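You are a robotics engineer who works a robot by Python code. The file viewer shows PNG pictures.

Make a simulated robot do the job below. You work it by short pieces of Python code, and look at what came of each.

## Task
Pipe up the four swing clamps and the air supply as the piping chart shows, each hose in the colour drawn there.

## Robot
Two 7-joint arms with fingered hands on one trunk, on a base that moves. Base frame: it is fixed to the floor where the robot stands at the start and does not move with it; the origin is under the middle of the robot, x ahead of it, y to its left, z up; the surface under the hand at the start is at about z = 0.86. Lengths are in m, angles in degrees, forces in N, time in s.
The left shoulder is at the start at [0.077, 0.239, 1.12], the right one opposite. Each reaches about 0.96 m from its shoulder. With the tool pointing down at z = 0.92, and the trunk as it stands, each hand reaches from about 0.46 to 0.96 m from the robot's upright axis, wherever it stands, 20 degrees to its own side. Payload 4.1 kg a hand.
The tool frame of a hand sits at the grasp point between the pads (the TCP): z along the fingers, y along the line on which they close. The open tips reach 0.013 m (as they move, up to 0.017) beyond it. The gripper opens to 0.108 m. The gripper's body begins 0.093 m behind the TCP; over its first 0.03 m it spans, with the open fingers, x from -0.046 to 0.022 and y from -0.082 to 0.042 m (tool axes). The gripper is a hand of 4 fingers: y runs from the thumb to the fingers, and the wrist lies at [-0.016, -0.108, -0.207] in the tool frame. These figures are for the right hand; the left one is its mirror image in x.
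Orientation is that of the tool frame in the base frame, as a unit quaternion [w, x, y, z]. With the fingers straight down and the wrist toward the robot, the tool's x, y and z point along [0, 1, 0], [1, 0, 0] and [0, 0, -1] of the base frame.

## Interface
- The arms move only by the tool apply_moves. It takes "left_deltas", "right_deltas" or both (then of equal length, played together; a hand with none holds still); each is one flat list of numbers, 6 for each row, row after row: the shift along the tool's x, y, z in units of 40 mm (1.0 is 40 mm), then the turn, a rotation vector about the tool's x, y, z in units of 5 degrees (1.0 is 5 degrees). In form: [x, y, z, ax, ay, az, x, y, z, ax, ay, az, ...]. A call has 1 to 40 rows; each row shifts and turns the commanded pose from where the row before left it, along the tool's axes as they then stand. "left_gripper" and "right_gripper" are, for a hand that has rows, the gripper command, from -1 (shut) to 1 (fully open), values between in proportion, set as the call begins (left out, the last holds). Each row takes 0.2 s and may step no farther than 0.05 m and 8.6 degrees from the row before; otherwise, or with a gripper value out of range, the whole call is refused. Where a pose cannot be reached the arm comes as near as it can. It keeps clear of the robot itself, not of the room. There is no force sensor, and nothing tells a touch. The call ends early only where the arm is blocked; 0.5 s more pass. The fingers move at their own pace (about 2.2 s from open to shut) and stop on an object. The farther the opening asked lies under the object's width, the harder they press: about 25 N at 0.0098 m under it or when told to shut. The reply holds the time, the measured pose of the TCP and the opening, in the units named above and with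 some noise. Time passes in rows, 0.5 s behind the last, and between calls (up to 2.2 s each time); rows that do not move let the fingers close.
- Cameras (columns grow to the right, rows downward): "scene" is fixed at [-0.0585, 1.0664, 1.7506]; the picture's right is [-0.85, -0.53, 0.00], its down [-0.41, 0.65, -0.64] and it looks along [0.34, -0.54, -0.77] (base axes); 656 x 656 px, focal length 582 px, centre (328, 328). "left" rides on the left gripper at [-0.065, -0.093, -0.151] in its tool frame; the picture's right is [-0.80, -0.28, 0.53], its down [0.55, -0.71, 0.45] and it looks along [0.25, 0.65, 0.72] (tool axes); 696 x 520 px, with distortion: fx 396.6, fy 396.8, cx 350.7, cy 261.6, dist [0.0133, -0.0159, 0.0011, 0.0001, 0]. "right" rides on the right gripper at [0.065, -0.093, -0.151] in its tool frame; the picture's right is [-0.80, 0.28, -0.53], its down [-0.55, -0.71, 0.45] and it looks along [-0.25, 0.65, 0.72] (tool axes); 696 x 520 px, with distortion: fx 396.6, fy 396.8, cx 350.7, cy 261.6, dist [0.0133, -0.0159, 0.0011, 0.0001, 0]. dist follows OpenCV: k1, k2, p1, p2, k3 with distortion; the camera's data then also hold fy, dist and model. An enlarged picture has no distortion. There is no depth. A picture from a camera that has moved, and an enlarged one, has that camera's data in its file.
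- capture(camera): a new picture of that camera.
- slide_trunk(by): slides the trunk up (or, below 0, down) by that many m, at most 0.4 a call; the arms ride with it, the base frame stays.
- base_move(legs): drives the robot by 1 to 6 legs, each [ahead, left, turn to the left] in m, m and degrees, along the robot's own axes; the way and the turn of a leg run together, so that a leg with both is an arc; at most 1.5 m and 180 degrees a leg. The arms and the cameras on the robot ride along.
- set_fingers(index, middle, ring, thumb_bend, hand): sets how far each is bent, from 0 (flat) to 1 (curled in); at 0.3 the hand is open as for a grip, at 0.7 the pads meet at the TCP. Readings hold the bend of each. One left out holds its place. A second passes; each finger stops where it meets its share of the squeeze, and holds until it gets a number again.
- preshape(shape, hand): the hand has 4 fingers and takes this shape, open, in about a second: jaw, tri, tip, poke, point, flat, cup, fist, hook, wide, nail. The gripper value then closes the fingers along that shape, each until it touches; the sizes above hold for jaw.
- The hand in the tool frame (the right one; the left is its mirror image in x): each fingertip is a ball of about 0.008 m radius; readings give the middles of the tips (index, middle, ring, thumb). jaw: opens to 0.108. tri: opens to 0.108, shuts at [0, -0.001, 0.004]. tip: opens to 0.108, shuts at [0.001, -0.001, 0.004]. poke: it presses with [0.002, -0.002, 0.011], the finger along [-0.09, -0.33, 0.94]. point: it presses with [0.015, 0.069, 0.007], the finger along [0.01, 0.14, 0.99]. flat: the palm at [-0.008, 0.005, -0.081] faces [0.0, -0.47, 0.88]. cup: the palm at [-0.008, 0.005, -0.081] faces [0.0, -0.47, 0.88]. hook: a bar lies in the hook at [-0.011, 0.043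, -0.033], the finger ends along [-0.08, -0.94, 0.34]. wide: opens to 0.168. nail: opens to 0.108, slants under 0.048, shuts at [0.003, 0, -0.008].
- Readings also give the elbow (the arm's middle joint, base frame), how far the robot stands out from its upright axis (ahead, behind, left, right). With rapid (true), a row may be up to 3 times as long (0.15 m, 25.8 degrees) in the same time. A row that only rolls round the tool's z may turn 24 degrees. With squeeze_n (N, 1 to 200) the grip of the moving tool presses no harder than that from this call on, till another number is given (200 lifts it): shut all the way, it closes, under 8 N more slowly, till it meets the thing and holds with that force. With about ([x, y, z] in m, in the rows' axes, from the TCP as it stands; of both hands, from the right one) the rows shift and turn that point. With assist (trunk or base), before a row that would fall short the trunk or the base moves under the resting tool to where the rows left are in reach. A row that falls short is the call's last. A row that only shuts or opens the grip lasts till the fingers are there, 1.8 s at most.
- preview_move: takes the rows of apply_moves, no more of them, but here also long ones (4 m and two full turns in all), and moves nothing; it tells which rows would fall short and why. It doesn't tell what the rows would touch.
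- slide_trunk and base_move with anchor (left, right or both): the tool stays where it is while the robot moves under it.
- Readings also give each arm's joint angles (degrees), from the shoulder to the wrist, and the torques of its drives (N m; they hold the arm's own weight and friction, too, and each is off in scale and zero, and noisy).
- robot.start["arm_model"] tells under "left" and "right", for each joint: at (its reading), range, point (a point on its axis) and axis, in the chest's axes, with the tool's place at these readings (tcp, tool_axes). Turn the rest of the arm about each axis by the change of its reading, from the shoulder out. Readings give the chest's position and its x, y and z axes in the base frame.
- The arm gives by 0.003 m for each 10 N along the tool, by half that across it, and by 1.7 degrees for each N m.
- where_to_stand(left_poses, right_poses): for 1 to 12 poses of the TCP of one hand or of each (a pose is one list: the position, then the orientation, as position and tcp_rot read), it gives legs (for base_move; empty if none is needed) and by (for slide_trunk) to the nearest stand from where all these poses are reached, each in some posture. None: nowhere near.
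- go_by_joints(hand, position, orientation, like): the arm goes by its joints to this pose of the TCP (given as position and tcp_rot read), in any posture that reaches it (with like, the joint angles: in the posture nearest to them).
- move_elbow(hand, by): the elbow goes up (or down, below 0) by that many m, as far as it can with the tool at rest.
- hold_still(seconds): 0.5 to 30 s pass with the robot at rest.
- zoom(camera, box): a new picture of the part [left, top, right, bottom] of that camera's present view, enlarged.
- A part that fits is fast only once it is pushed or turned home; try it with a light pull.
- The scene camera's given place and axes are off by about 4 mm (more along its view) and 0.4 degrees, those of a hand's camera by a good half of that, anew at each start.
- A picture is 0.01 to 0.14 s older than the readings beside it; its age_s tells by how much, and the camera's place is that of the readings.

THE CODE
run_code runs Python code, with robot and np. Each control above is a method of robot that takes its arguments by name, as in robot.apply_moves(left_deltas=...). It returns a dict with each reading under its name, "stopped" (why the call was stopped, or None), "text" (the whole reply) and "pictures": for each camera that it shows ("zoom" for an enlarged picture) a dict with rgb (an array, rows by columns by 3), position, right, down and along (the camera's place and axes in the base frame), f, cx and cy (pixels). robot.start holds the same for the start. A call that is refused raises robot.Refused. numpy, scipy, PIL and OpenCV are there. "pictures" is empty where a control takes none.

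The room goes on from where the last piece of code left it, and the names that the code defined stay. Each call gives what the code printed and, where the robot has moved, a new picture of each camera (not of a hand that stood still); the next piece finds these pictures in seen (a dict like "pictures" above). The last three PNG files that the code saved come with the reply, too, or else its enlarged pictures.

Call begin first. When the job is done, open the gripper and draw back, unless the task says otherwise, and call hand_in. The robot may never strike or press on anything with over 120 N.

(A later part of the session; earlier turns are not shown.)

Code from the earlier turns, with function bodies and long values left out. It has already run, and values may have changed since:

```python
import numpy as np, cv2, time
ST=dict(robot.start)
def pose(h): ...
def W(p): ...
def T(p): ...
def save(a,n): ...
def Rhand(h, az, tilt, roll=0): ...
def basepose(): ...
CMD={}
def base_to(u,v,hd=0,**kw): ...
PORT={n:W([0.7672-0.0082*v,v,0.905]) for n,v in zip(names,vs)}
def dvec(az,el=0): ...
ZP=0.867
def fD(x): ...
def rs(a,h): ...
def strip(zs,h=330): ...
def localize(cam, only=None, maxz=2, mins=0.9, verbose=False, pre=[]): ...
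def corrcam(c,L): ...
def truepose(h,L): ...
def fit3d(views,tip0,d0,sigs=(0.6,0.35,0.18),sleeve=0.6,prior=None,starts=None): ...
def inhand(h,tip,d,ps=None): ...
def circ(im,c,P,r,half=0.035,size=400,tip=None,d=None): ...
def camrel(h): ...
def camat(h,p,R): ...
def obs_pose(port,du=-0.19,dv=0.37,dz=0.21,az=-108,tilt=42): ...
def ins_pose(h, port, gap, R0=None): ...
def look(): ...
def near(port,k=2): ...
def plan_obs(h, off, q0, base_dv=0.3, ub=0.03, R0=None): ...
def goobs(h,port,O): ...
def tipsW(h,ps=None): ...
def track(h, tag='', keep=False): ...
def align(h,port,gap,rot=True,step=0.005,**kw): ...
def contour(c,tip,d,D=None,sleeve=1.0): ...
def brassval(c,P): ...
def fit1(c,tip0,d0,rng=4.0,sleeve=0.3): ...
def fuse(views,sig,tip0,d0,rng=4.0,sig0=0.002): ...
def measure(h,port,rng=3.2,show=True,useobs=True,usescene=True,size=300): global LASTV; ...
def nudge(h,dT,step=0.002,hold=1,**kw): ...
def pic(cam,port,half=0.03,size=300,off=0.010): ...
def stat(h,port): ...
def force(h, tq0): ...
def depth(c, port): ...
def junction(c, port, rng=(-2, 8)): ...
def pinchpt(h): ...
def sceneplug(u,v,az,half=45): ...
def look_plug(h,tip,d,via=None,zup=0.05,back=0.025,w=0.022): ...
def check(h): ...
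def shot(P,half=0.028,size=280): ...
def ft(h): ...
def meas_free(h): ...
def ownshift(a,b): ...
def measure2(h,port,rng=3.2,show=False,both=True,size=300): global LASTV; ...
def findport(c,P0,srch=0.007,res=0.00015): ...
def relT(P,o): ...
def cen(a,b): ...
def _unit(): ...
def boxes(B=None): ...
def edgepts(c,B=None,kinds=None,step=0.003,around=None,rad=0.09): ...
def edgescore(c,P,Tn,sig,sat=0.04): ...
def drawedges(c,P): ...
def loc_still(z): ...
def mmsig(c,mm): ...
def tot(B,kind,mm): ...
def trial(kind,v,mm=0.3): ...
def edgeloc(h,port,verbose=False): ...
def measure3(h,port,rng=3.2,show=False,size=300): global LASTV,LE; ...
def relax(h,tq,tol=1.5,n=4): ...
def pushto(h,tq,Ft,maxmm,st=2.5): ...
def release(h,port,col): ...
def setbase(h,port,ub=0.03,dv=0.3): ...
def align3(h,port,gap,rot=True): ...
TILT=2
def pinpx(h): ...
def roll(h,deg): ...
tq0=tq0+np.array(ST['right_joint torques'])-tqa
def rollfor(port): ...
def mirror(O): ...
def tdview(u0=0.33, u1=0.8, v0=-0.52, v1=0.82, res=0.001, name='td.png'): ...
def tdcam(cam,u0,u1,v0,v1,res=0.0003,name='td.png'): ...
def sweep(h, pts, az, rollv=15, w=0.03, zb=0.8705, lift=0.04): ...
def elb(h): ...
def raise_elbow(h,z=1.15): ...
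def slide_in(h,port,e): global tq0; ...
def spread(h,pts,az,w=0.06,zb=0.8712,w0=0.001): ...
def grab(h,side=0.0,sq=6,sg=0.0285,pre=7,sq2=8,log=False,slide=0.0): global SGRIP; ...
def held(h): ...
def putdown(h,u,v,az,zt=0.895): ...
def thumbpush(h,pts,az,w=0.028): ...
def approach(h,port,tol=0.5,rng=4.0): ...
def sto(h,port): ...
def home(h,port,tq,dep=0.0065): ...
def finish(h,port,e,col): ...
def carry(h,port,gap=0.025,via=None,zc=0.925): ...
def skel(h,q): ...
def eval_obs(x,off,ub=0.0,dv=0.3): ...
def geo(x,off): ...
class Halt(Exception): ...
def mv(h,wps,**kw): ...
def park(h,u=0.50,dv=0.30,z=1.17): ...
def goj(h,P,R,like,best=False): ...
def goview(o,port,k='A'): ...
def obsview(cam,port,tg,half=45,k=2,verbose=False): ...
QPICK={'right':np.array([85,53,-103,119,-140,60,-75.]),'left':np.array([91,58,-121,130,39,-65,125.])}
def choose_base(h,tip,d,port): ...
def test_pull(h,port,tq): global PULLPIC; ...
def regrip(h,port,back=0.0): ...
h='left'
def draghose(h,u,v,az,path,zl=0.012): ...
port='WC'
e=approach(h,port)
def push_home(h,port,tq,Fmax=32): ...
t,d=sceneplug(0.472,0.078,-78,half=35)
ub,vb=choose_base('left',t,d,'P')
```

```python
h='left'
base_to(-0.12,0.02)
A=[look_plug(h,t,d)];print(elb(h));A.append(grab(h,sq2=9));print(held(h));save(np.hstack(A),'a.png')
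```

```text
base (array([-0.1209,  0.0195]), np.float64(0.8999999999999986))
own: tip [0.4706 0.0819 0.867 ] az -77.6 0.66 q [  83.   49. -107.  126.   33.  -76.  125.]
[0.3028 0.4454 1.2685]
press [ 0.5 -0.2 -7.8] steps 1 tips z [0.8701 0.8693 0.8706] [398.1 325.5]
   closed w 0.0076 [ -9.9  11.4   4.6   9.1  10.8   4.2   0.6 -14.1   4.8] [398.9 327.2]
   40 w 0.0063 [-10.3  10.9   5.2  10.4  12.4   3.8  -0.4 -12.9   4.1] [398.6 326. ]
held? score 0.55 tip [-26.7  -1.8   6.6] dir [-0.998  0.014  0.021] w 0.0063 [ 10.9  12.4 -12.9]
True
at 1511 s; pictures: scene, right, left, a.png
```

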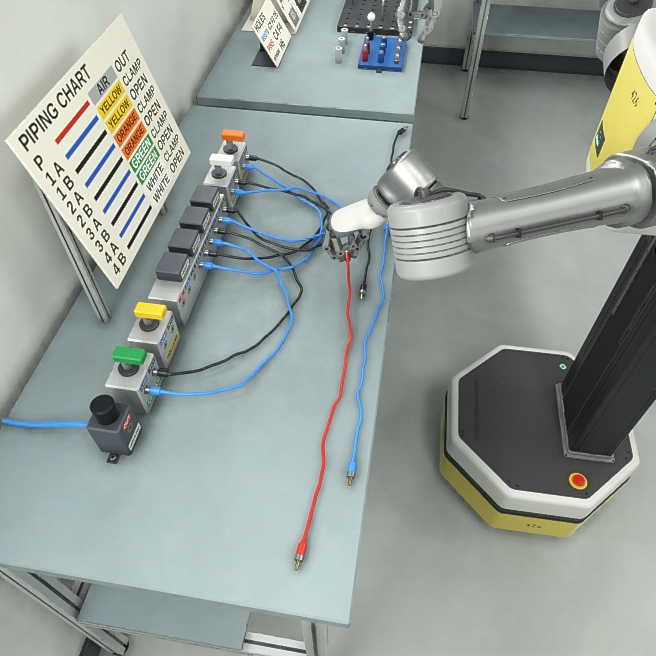

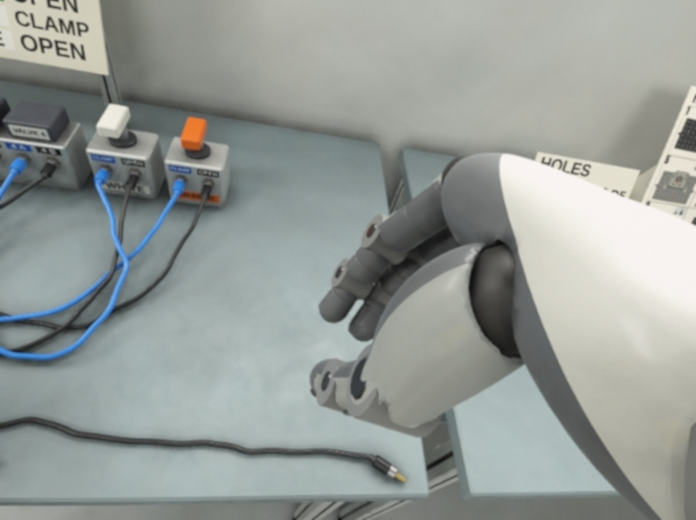

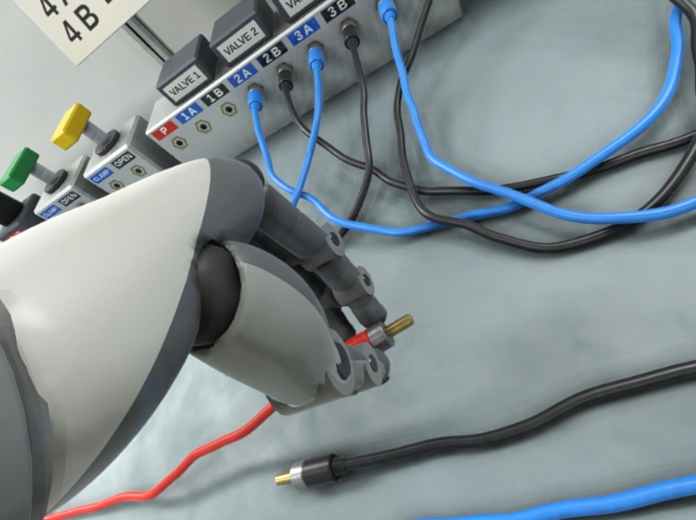

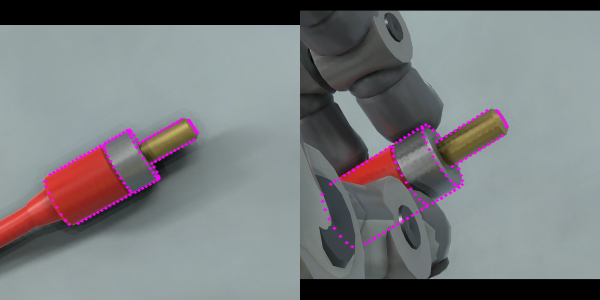

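```python
port='P'
mv(h,[(np.r_[CMD[h][0][:2],0.945],CMD[h][1]),(W([0.55,0.11,0.96]),Rhand(h,-45,TILT))],step=0.012,ang=4,hold=1)
base_to(-0.03,0.03);print(held(h),T(pose(h)[0]))
mv(h,[(W([0.665,0.21,0.96]),Rhand(h,-15,TILT))],step=0.012,ang=4,hold=1)
A=[check(h)];save(np.hstack(A),'a.png')
```

```text
left at [0.549  0.11   0.9612] err mm [-1.   0.   1.2] deg [ 0.  -0.  -0.2] w 0.0082 q [ 88.  36. -97. 105.  59. -91. 137.]
base (array([-0.0303,  0.0295]), np.float64(0.3999999999999986))
True [0.6382 0.1189 0.9617]
left at [0.6661 0.2096 0.9598] err mm [ 1.1 -0.4 -0.2] deg [ 0.3  0.1 -0.2] w 0.007 q [ 86.  38. -94.  95.  70. -99. 150.]
held? score 0.55 tip [-25.4  -0.1   5.3] dir [-0.998  0.012  0.022] w 0.007 [ 11.2  11.3 -14.4]
at 1518 s; pictures: scene, right, left, a.png
```

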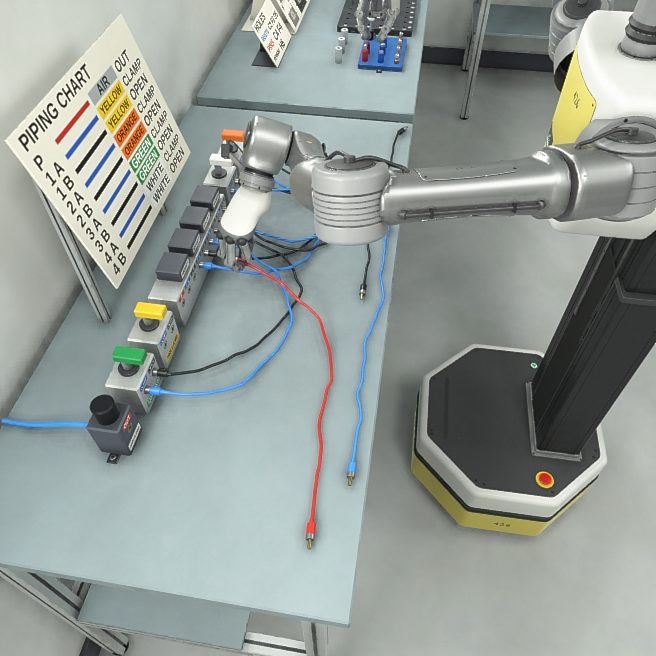

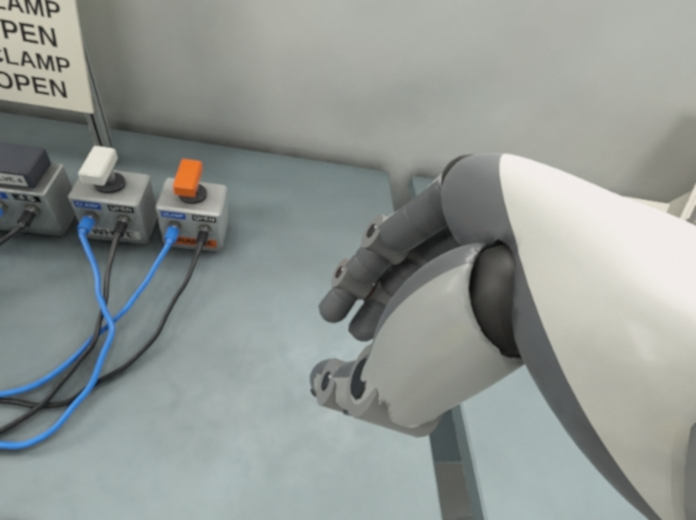

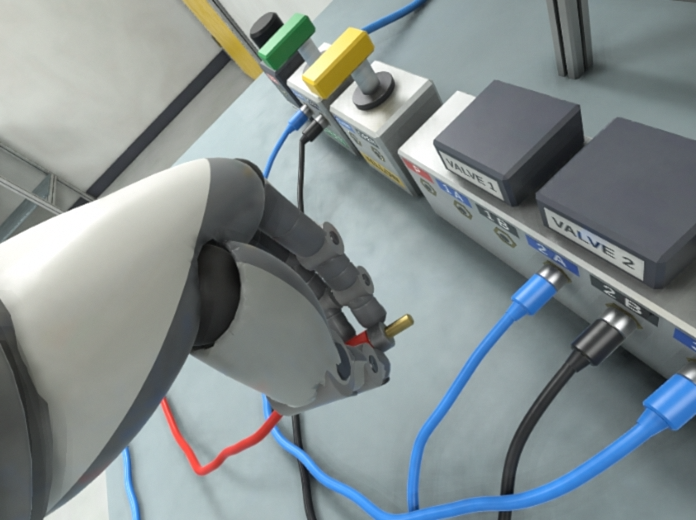

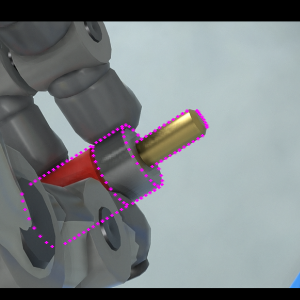

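```python
A=[carry(h,port,via=[(W([0.68,0.285,0.945]),Rhand(h,-3,TILT))])];print(held(h))
goview('right',port)
e=approach(h,port); save(LASTV,'b.png'); print(e, ST[h+'_joint angles'])
```

```text
left at [0.714  0.2966 0.9116] err mm [ 3.  -0.3 -2.9] deg [-0.1 -0.  -0.4] w 0.0071 q [ 80.  37. -94.  75.  70. -96. 146.]
held? score 0.55 tip [-24.3  -0.4   5.2] dir [-0.998  0.018  0.018] w 0.0071 [ 11.2  11.3 -14.4]
True
right q [  52.   55.  -70.   91.  -29.   39. -148.] elbow [ 0.323  -0.4611  1.1355]
watcher q [  49.   53.  -70.   88.  -30.   40. -150.] elbow [ 0.3162 -0.4512  1.1114]
tip-port [-22.1   -0.67  -4.36] az,el [ 0.5 -0.6] [('l', 0.54, 0.0, 0.2), ('r', 0.38, -0.0, -0.2)] n 3 edge 0.69 [ 1.2 -1.5  0.2] inhand [-24.    0.8   6.9] w 0.0084
tip-port [-6.2  -0.65  0.75] az,el [-1.   2.1] [('l', 0.54, 0.0, 0.2), ('r', 0.48, -0.0, -0.2)] n 3 edge 0.68 [ 1.8 -1.   0.8] inhand [-25.5  -0.3   7.9] w 0.0078
tip-port [-5.14 -0.25 -0.3 ] az,el [-0.2 -0.5] [('l', 0.5, 0.0, 0.2), ('r', 0.46, -0.0, -0.2)] n 3 edge 0.68 [ 0.3 -1.7  0.9] inhand [-26.   -0.5   7.8] w 0.0076
[-0.0051 -0.0003 -0.0003] [81.5, 33.4, -94.9, 67.2, 72.5, -95.6, 141.3]
at 1531 s; pictures: scene, right, left, b.png
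```

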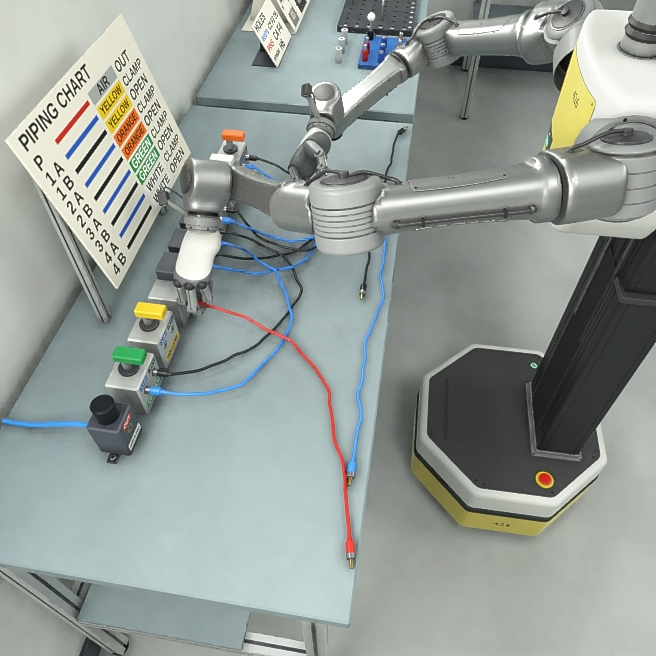

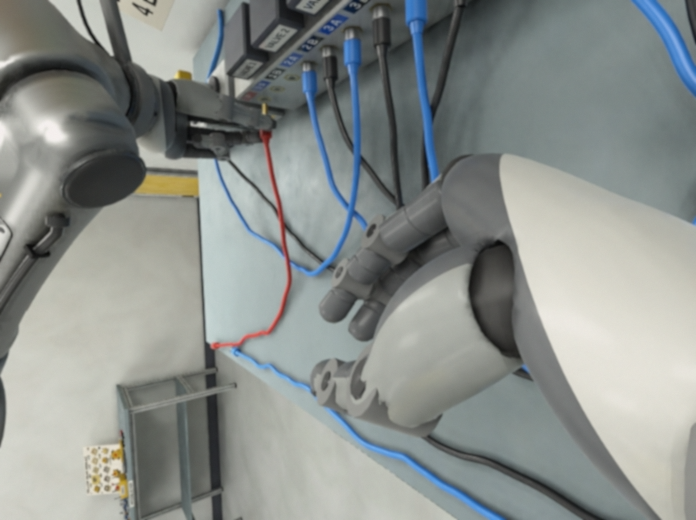

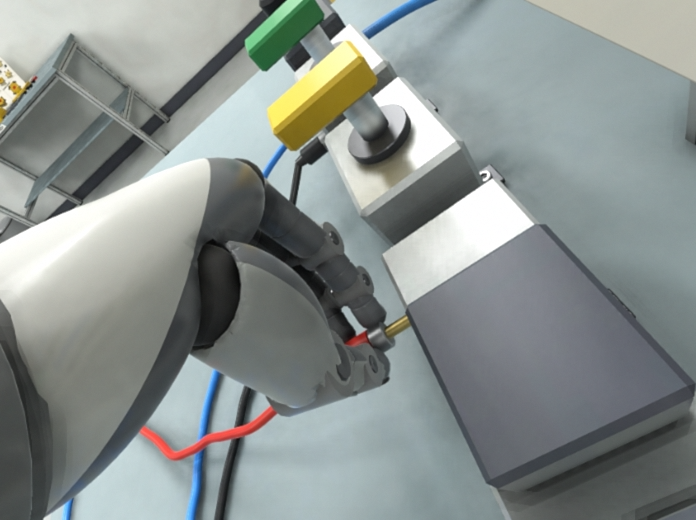

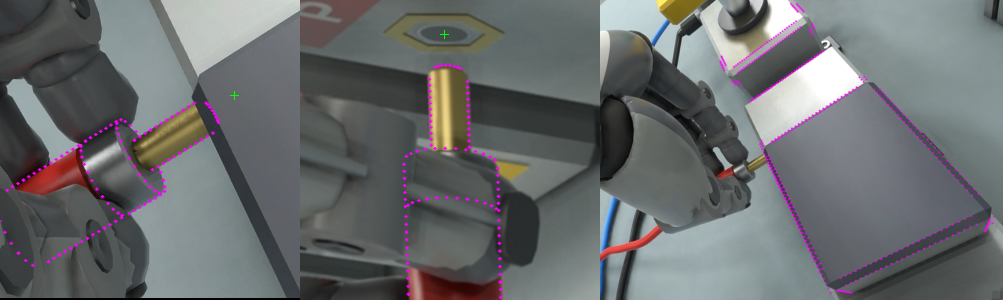

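```python
tdview(0.33,0.60,0.40,0.84,0.0004)
```

```text
at 1531 s; pictures: td.png
```

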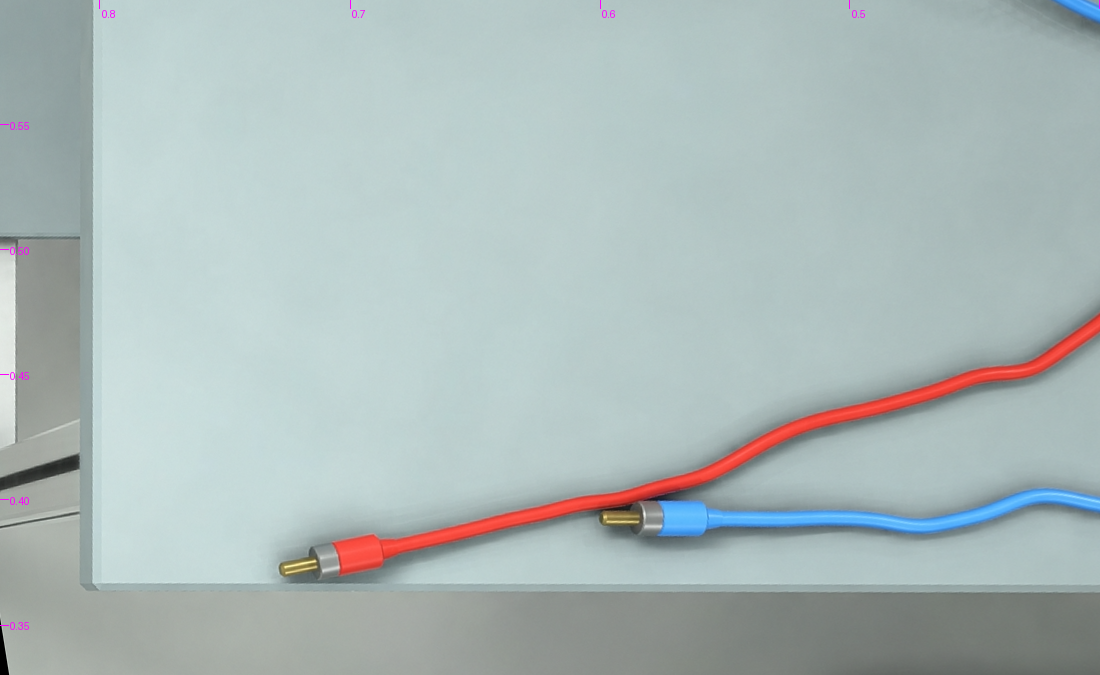

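```python
ok,A=slide_in(h,port,e);save(np.hstack(A),'a.png');tdview(0.33,0.60,0.40,0.84,0.0006)
```

```text
[(-0.5, -0.8), (0.5, -0.7), (1.5, 0.2), (2.5, 0.1), (4.0, 1.1), (5.5, 2.9), (7.0, 2.5), (8.5, 4.2), (9.7, 5.3), (10.9, 8.3)] [ 8.3 -0.9  0.5]
at 1543 s; pictures: scene, left, a.png, td.png
```

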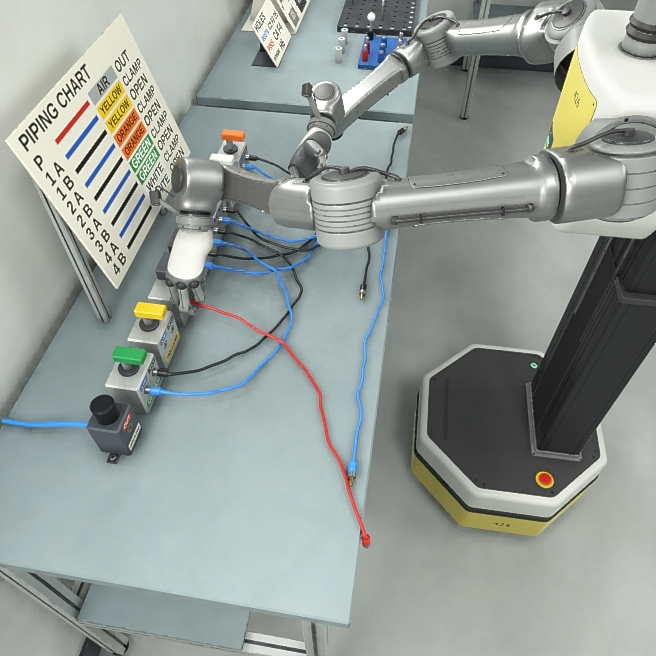

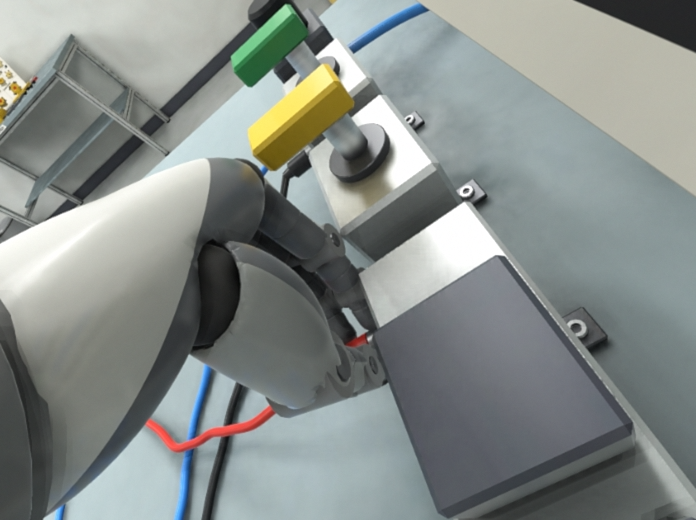

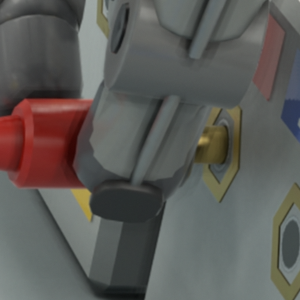

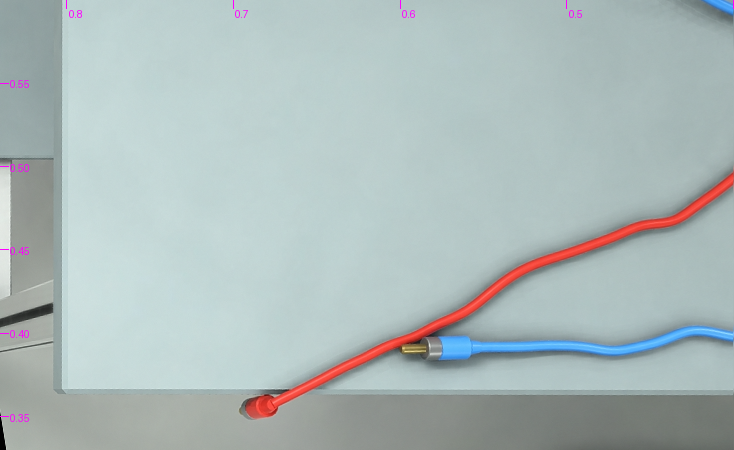

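```python
ok,A=home(h,port,tq0)
if ok: A+=release(h,port,'red')
save(np.hstack(A),'a.png');tdview(0.30,0.60,0.40,0.84,0.0006)
```

```text
relax [ 0.9 -0.2  0.7]
standoff before (6.7, 1.19)
closed [ 2.5  0.9 -1. ] 0.0045 [-10.    9.8   4.    8.1   6.3   2.4   0.5 -14.1   2.4]
push [(2.5, 7.6), (5.0, 10.1), (7.5, 13.8), (10.0, 10.5), (12.5, 10.5), (15.0, 18.9), (16.2, 21.9)]
(0.85, 1.22) [21.9  2.  -2.5] | 
pull [(4.0, 12.6), (8.0, 0.6), (10.0, -5.8)] push [(4.0, -0.1), (8.0, 10.2), (12.0, 22.4)]
relax [ 1.5  1.2 -1.2] standoff pulled (0.6, 1.31)
standoff (0.75, 1.45) 2 (0.5, 1.09)
at 1576 s; pictures: scene, left, p.png, a.png, td.png
```

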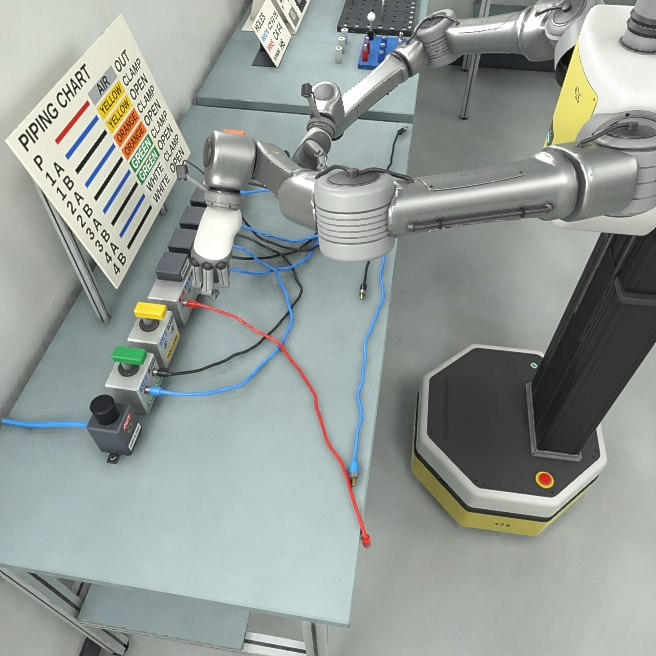

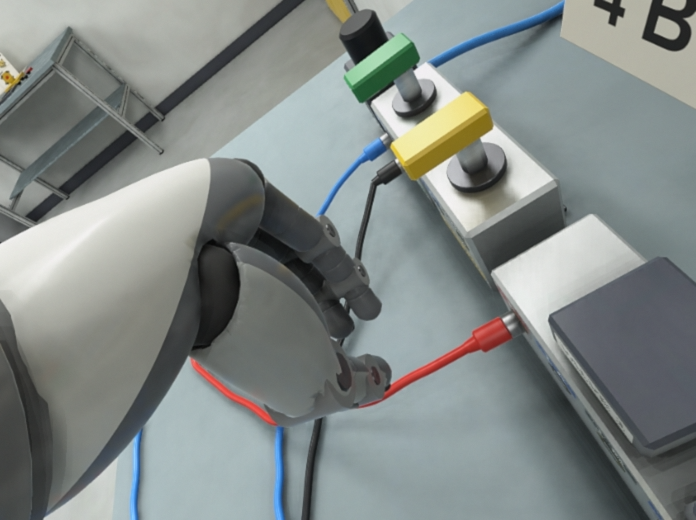

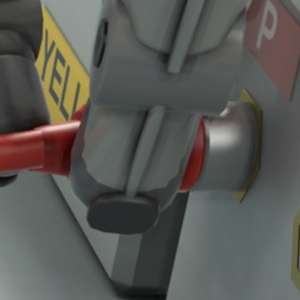

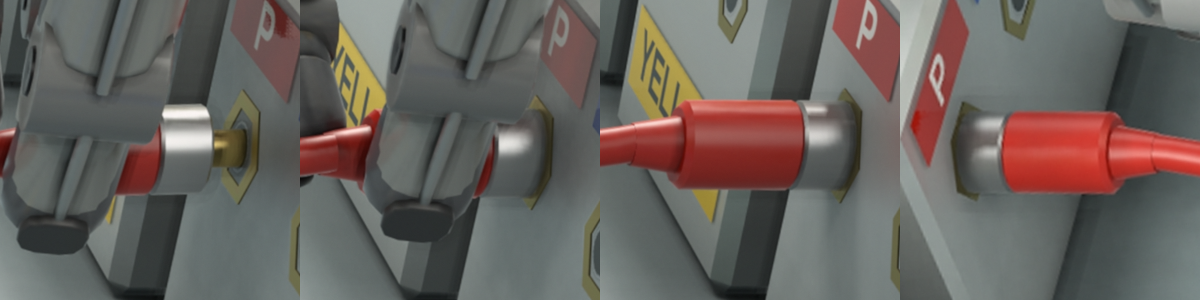

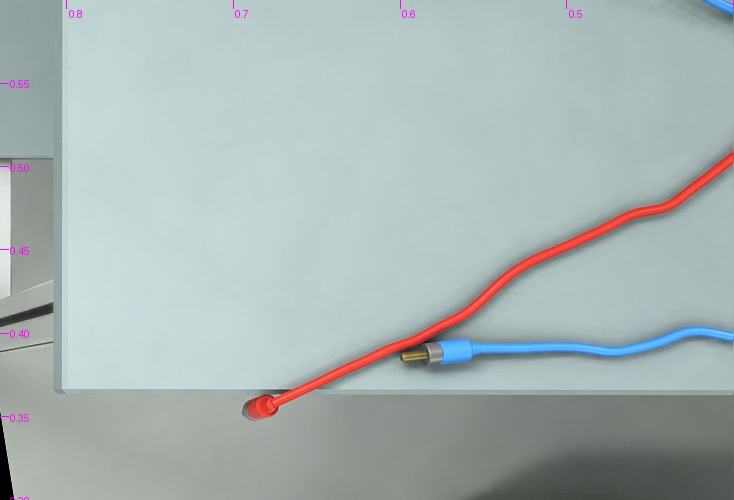

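```python
park('right',dv=0.30);park('left',dv=0.45,z=1.2)
base_to(-0.16,0.74)
h='right'
goj(h,W([0.38,0.60,1.0]),Rhand(h,90,0,10),QPICK[h])
tdcam('right',0.30,0.50,0.54,0.76)
```

```text
right q [  81.  104.  -67.  129.  -99.   59. -100.] elbow [ 0.1168 -0.5633  1.3885]
left q [ 85. 119. -80. 135.  84. -48.  71.] elbow [0.0077 0.6292 1.393 ]
base (array([-0.1637,  0.7393]), np.float64(0.49999999999999645))
right q [  95.   60.  -96.  115. -111.   64.  -97.] elbow [0.2316 0.2916 1.3633]
at 1591 s; pictures: scene, right, left, td.png
```

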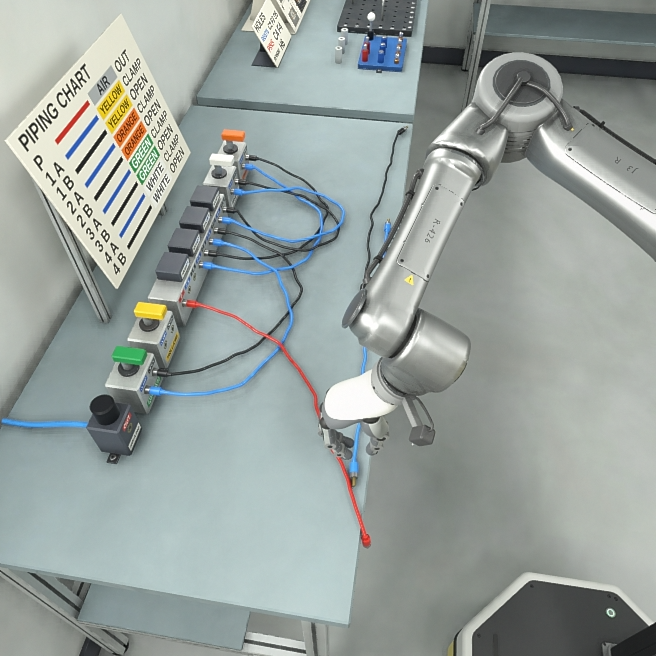

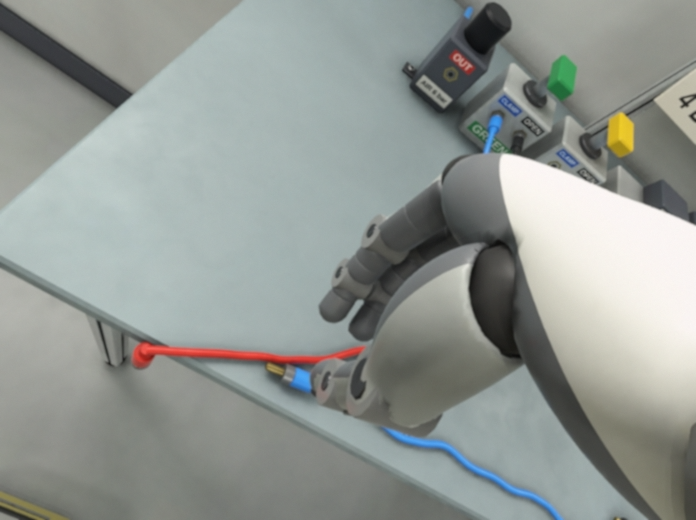

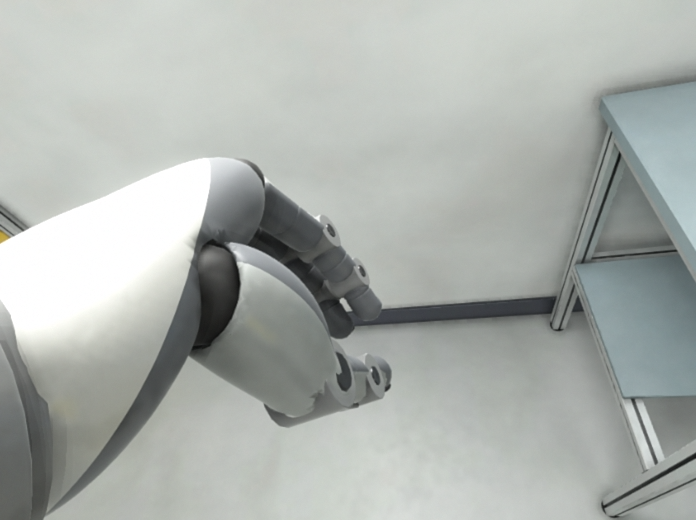

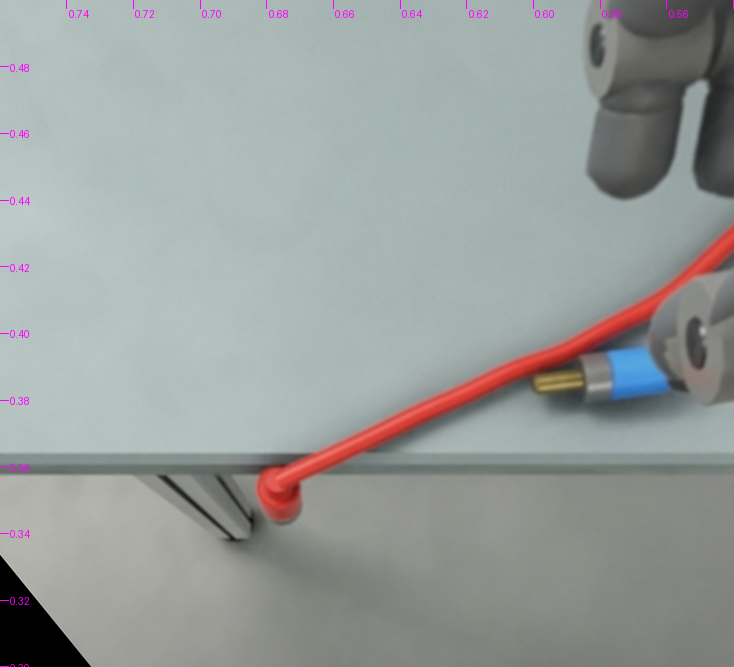

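```python
sweep(h,[(0.348,0.642),(0.44,0.650),(0.53,0.665)],90,rollv=12,zb=0.871)
print(elb(h),ST[h+'_joint angles'])
mv(h,[(W([0.50,0.60,0.98]),Rhand(h,95,TILT))],step=0.015,hold=2,quiet=True)
tdcam('right',0.34,0.60,0.54,0.80,res=0.0004)
```

```text
down [-0.4 -0.5  2.4] [[0.3453 0.6541 0.8721]
 [0.346  0.6342 0.8722]
 [0.3011 0.6429 0.8828]]
end [2.7 0.4 1.4]
[0.294  0.3812 1.2884] [87.1, 41.3, -95.2, 81.6, -106.9, 56.4, -112.6]
at 1606 s; pictures: scene, right, td.png
```

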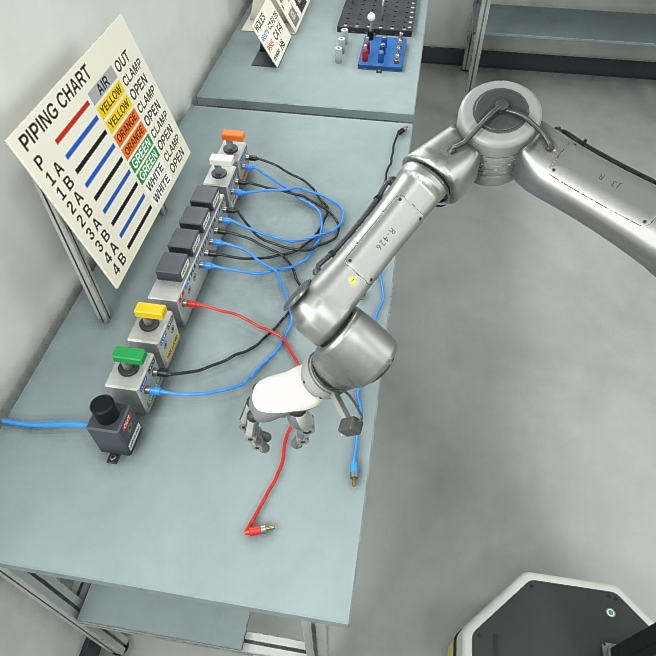

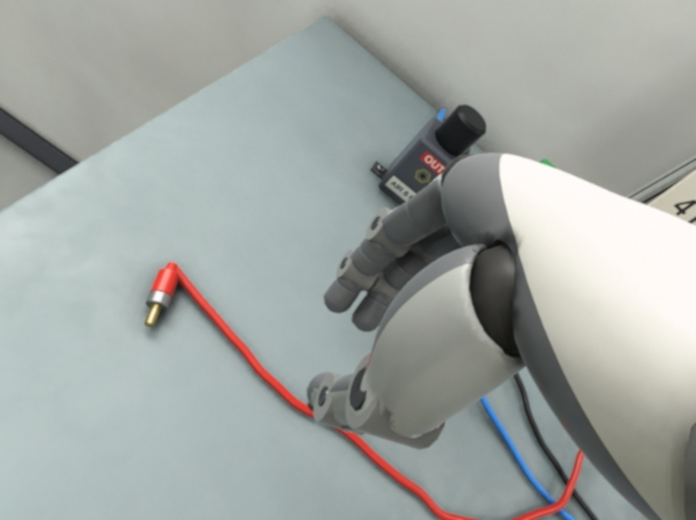

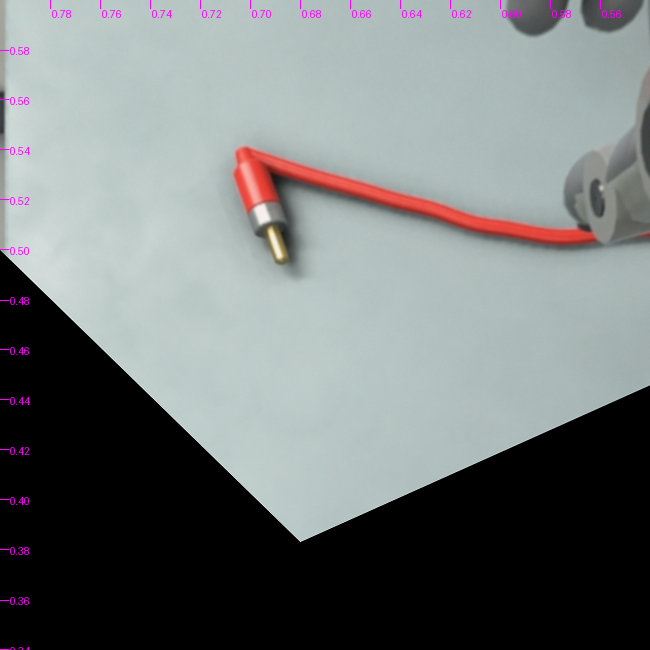

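```python
ap=np.array([0.540,0.703]);pts=[]
for a,r in[(222,0.052),(205,0.043),(185,0.040),(165,0.040),(145,0.040),(128,0.041)]:
    q=ap+r*np.array([np.cos(np.radians(a)),np.sin(np.radians(a))]);pts.append((q[0],q[1]-0.0095))
print(np.round(pts,3))
sweep(h,pts,90,rollv=12,zb=0.8705)
mv(h,[(W([0.52,0.66,0.96]),Rhand(h,95,TILT))],step=0.015,hold=2,quiet=True)
tdcam('right',0.44,0.62,0.62,0.82,res=0.0004)
```

```text
[[0.501 0.659]
 [0.501 0.675]
 [0.5   0.69 ]
 [0.501 0.704]
 [0.507 0.716]
 [0.515 0.726]]
down [-0.5 -0.1 -0.1] [[0.5025 0.6657 0.8707]
 [0.5022 0.6477 0.8706]
 [0.4574 0.6565 0.8814]]
end [ 0.  -0.2  0.6]
at 1616 s; pictures: scene, right, td.png
```

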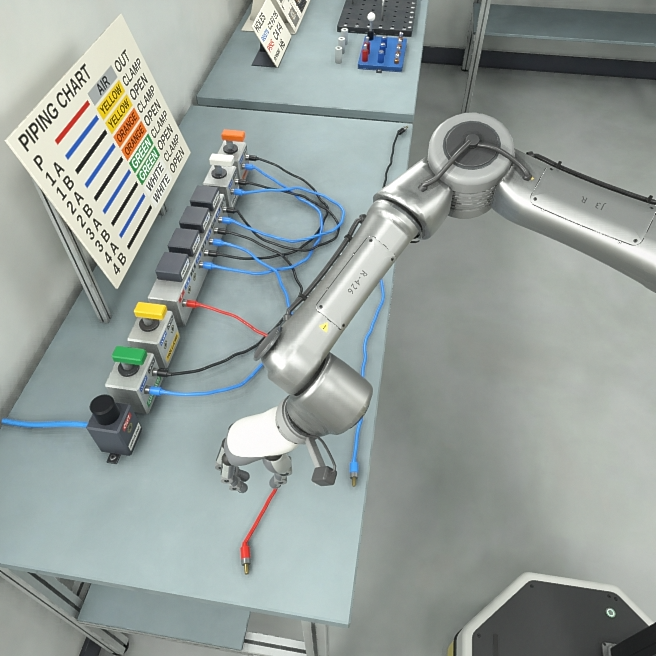

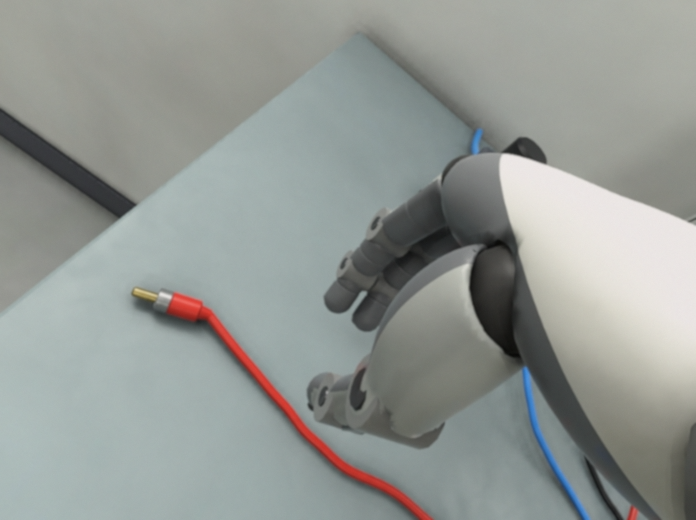

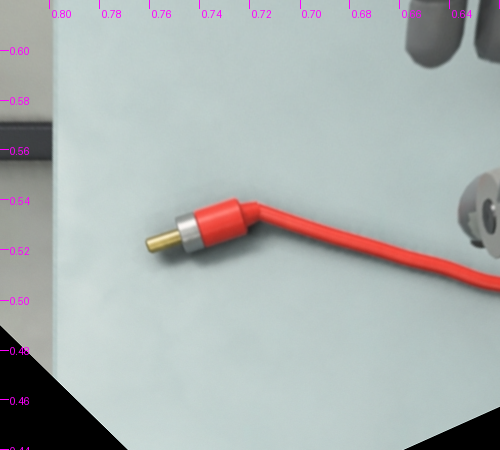

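```python
port='AIR'
t,d=W([0.5215,0.761,ZP]),dvec(108)
ub,vb=choose_base('right',t,d,port);print(ub,vb,basepose())
mv(h,[(W([0.42,0.62,1.0]),Rhand(h,100,TILT))],step=0.02,quiet=True)
base_to(0.01,0.86)
A=[look_plug(h,t,d)];print(elb(h));A.append(grab(h,sq2=9));print(held(h));save(np.hstack(A),'a.png')
```

```text
[(32, -0.03, 0.38, 32, 36, 112, 38), (30, -0.03, 0.3, 30, 34, 112, 38), (29, -0.03, 0.22, 29, 31, 110, 33), (24, 0.02, 0.22, 24, 31, 119, 53)]
-0.03 0.9569353106921334 (array([-0.1637,  0.7391]), np.float64(0.49999999999999645))
base (array([0.0137, 0.8606]), np.float64(0.5999999999999979))
own: tip [0.5206 0.7601 0.867 ] az 108.1 0.67 q [  82.   63.  -97.  122. -138.   50.  -98.]
[0.3913 0.3764 1.3069]
press [-0.1  0.4 -7.3] steps 2 tips z [0.8689 0.8684 0.8687] [295.9 327.6]
   closed w 0.0065 [  8.4  10.    4.8  -8.6   9.6   4.6   0.3 -15.8   4.3] [294.5 326.9]
   40 w 0.0074 [  9.7  10.1   4.2  -9.3   9.9   3.8  -0.5 -16.    3.2] [295.3 325.2]
held? score 0.63 tip [28.4 -2.9  7.7] dir [0.998 0.039 0.006] w 0.0074 [ 10.1   9.9 -16. ]
True
at 1633 s; pictures: scene, right, left, a.png
```

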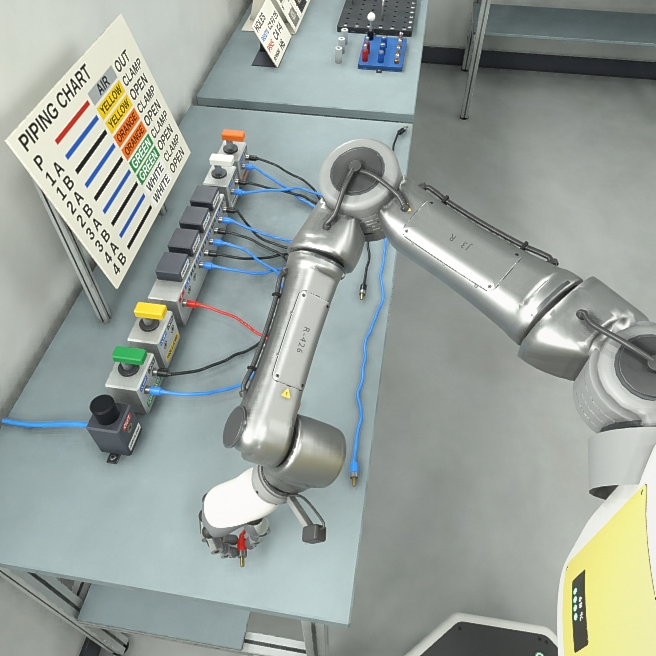

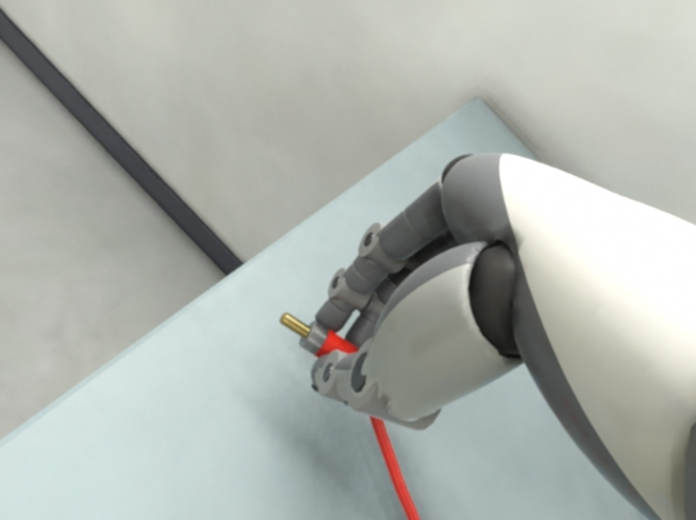

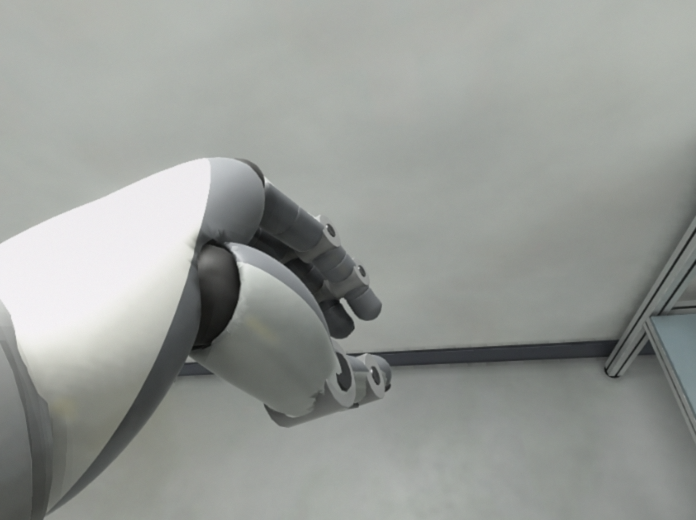

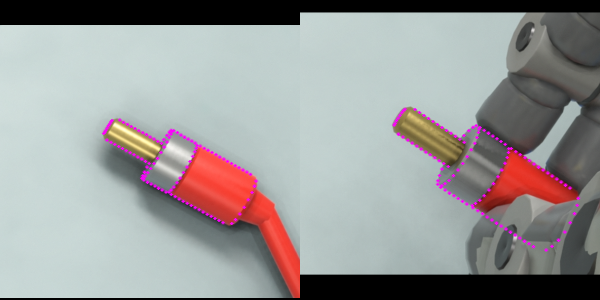

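```python
print(T(PORT['AIR']))
A=[carry(h,port,via=[(W([0.58,0.69,0.935]),Rhand(h,60,TILT)),(W([0.65,0.60,0.935]),Rhand(h,12,TILT))])];print(held(h))
goview('left',port)
t,d=measure3(h,port,rng=4.0);save(LASTV,'b.png')
```

```text
[0.7614 0.5769 0.9098]
right at [0.7088 0.5746 0.9199] err mm [0.8 1.6 2.6] deg [-0.1 -0.2  0.1] w 0.0065 q [  78.   44.  -84.   67. -117.   98.  -52.]
held? score 0.63 tip [31.1 -0.5  7.1] dir [0.998 0.024 0.015] w 0.0065 [ 10.1   8.4 -15.5]
True
left q [ 57.  58. -66. 113. 129. -28.  65.] elbow [0.3602 1.363  1.1774]
watcher q [ 54.  56. -66. 111. 128. -28.  63.] elbow [0.3559 1.3606 1.1546]
tip-port [-21.35  -1.51   1.71] az,el [ 0.5 -0.3] [('r', 0.62, 0.0, -0.1), ('l', 0.45, -0.0, 0.1)] n 1 edge 0.39 [-0.1  0.3  0.3] inhand [30.2 -0.1  8.7] w 0.0063
at 1645 s; pictures: scene, right, left, b.png
```

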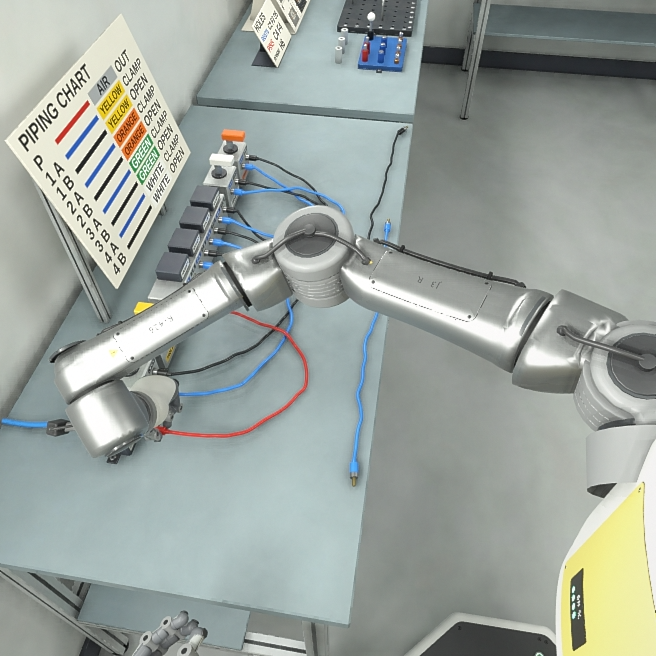

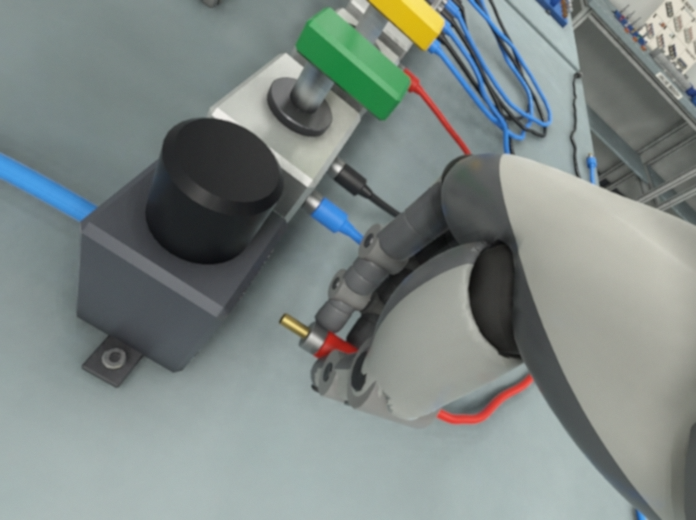

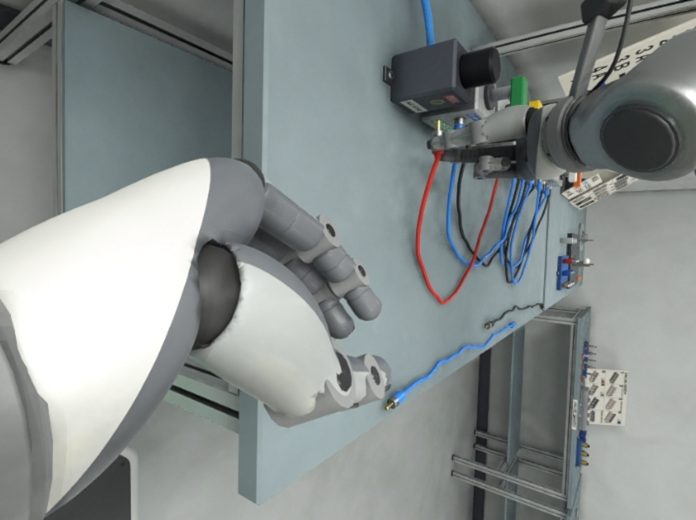

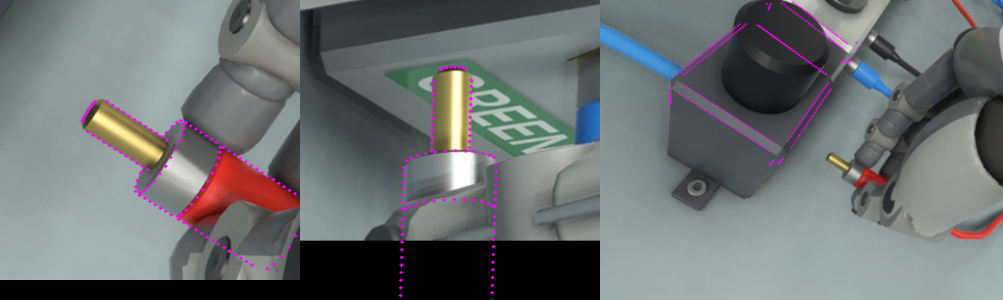

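```python
e=approach(h,port); save(np.hstack([LASTV,rs(drawedges(LE['z'],LE['P']),300)[:, :0]]),'b.png'); save(drawedges(LE['z'],LE['P']),'c.png'); print(e, ST[h+'_joint angles'])
```

```text
tip-port [-21.37  -1.39   1.75] az,el [ 0.9 -0.3] [('r', 0.62, 0.0, -0.2), ('l', 0.46, -0.0, 0.2)] n 1 edge 0.39 [-0.1  0.2  0.1] inhand [30.2 -0.3  8.4] w 0.0063
tip-port [-6.1  -0.21 -0.06] az,el [-0.8 -1.3] [('r', 0.61, 0.0, -0.1), ('l', 0.45, -0.0, 0.1)] n 1 edge 0.38 [ 0.8  0.1 -1.1] inhand [28.6 -0.5  8.1] w 0.0072
[-0.0061 -0.0002 -0.0001] [77.9, 42.2, -83.6, 62.1, -116.9, 96.7, -53.8]
at 1646 s; pictures: scene, right, b.png, c.png
```

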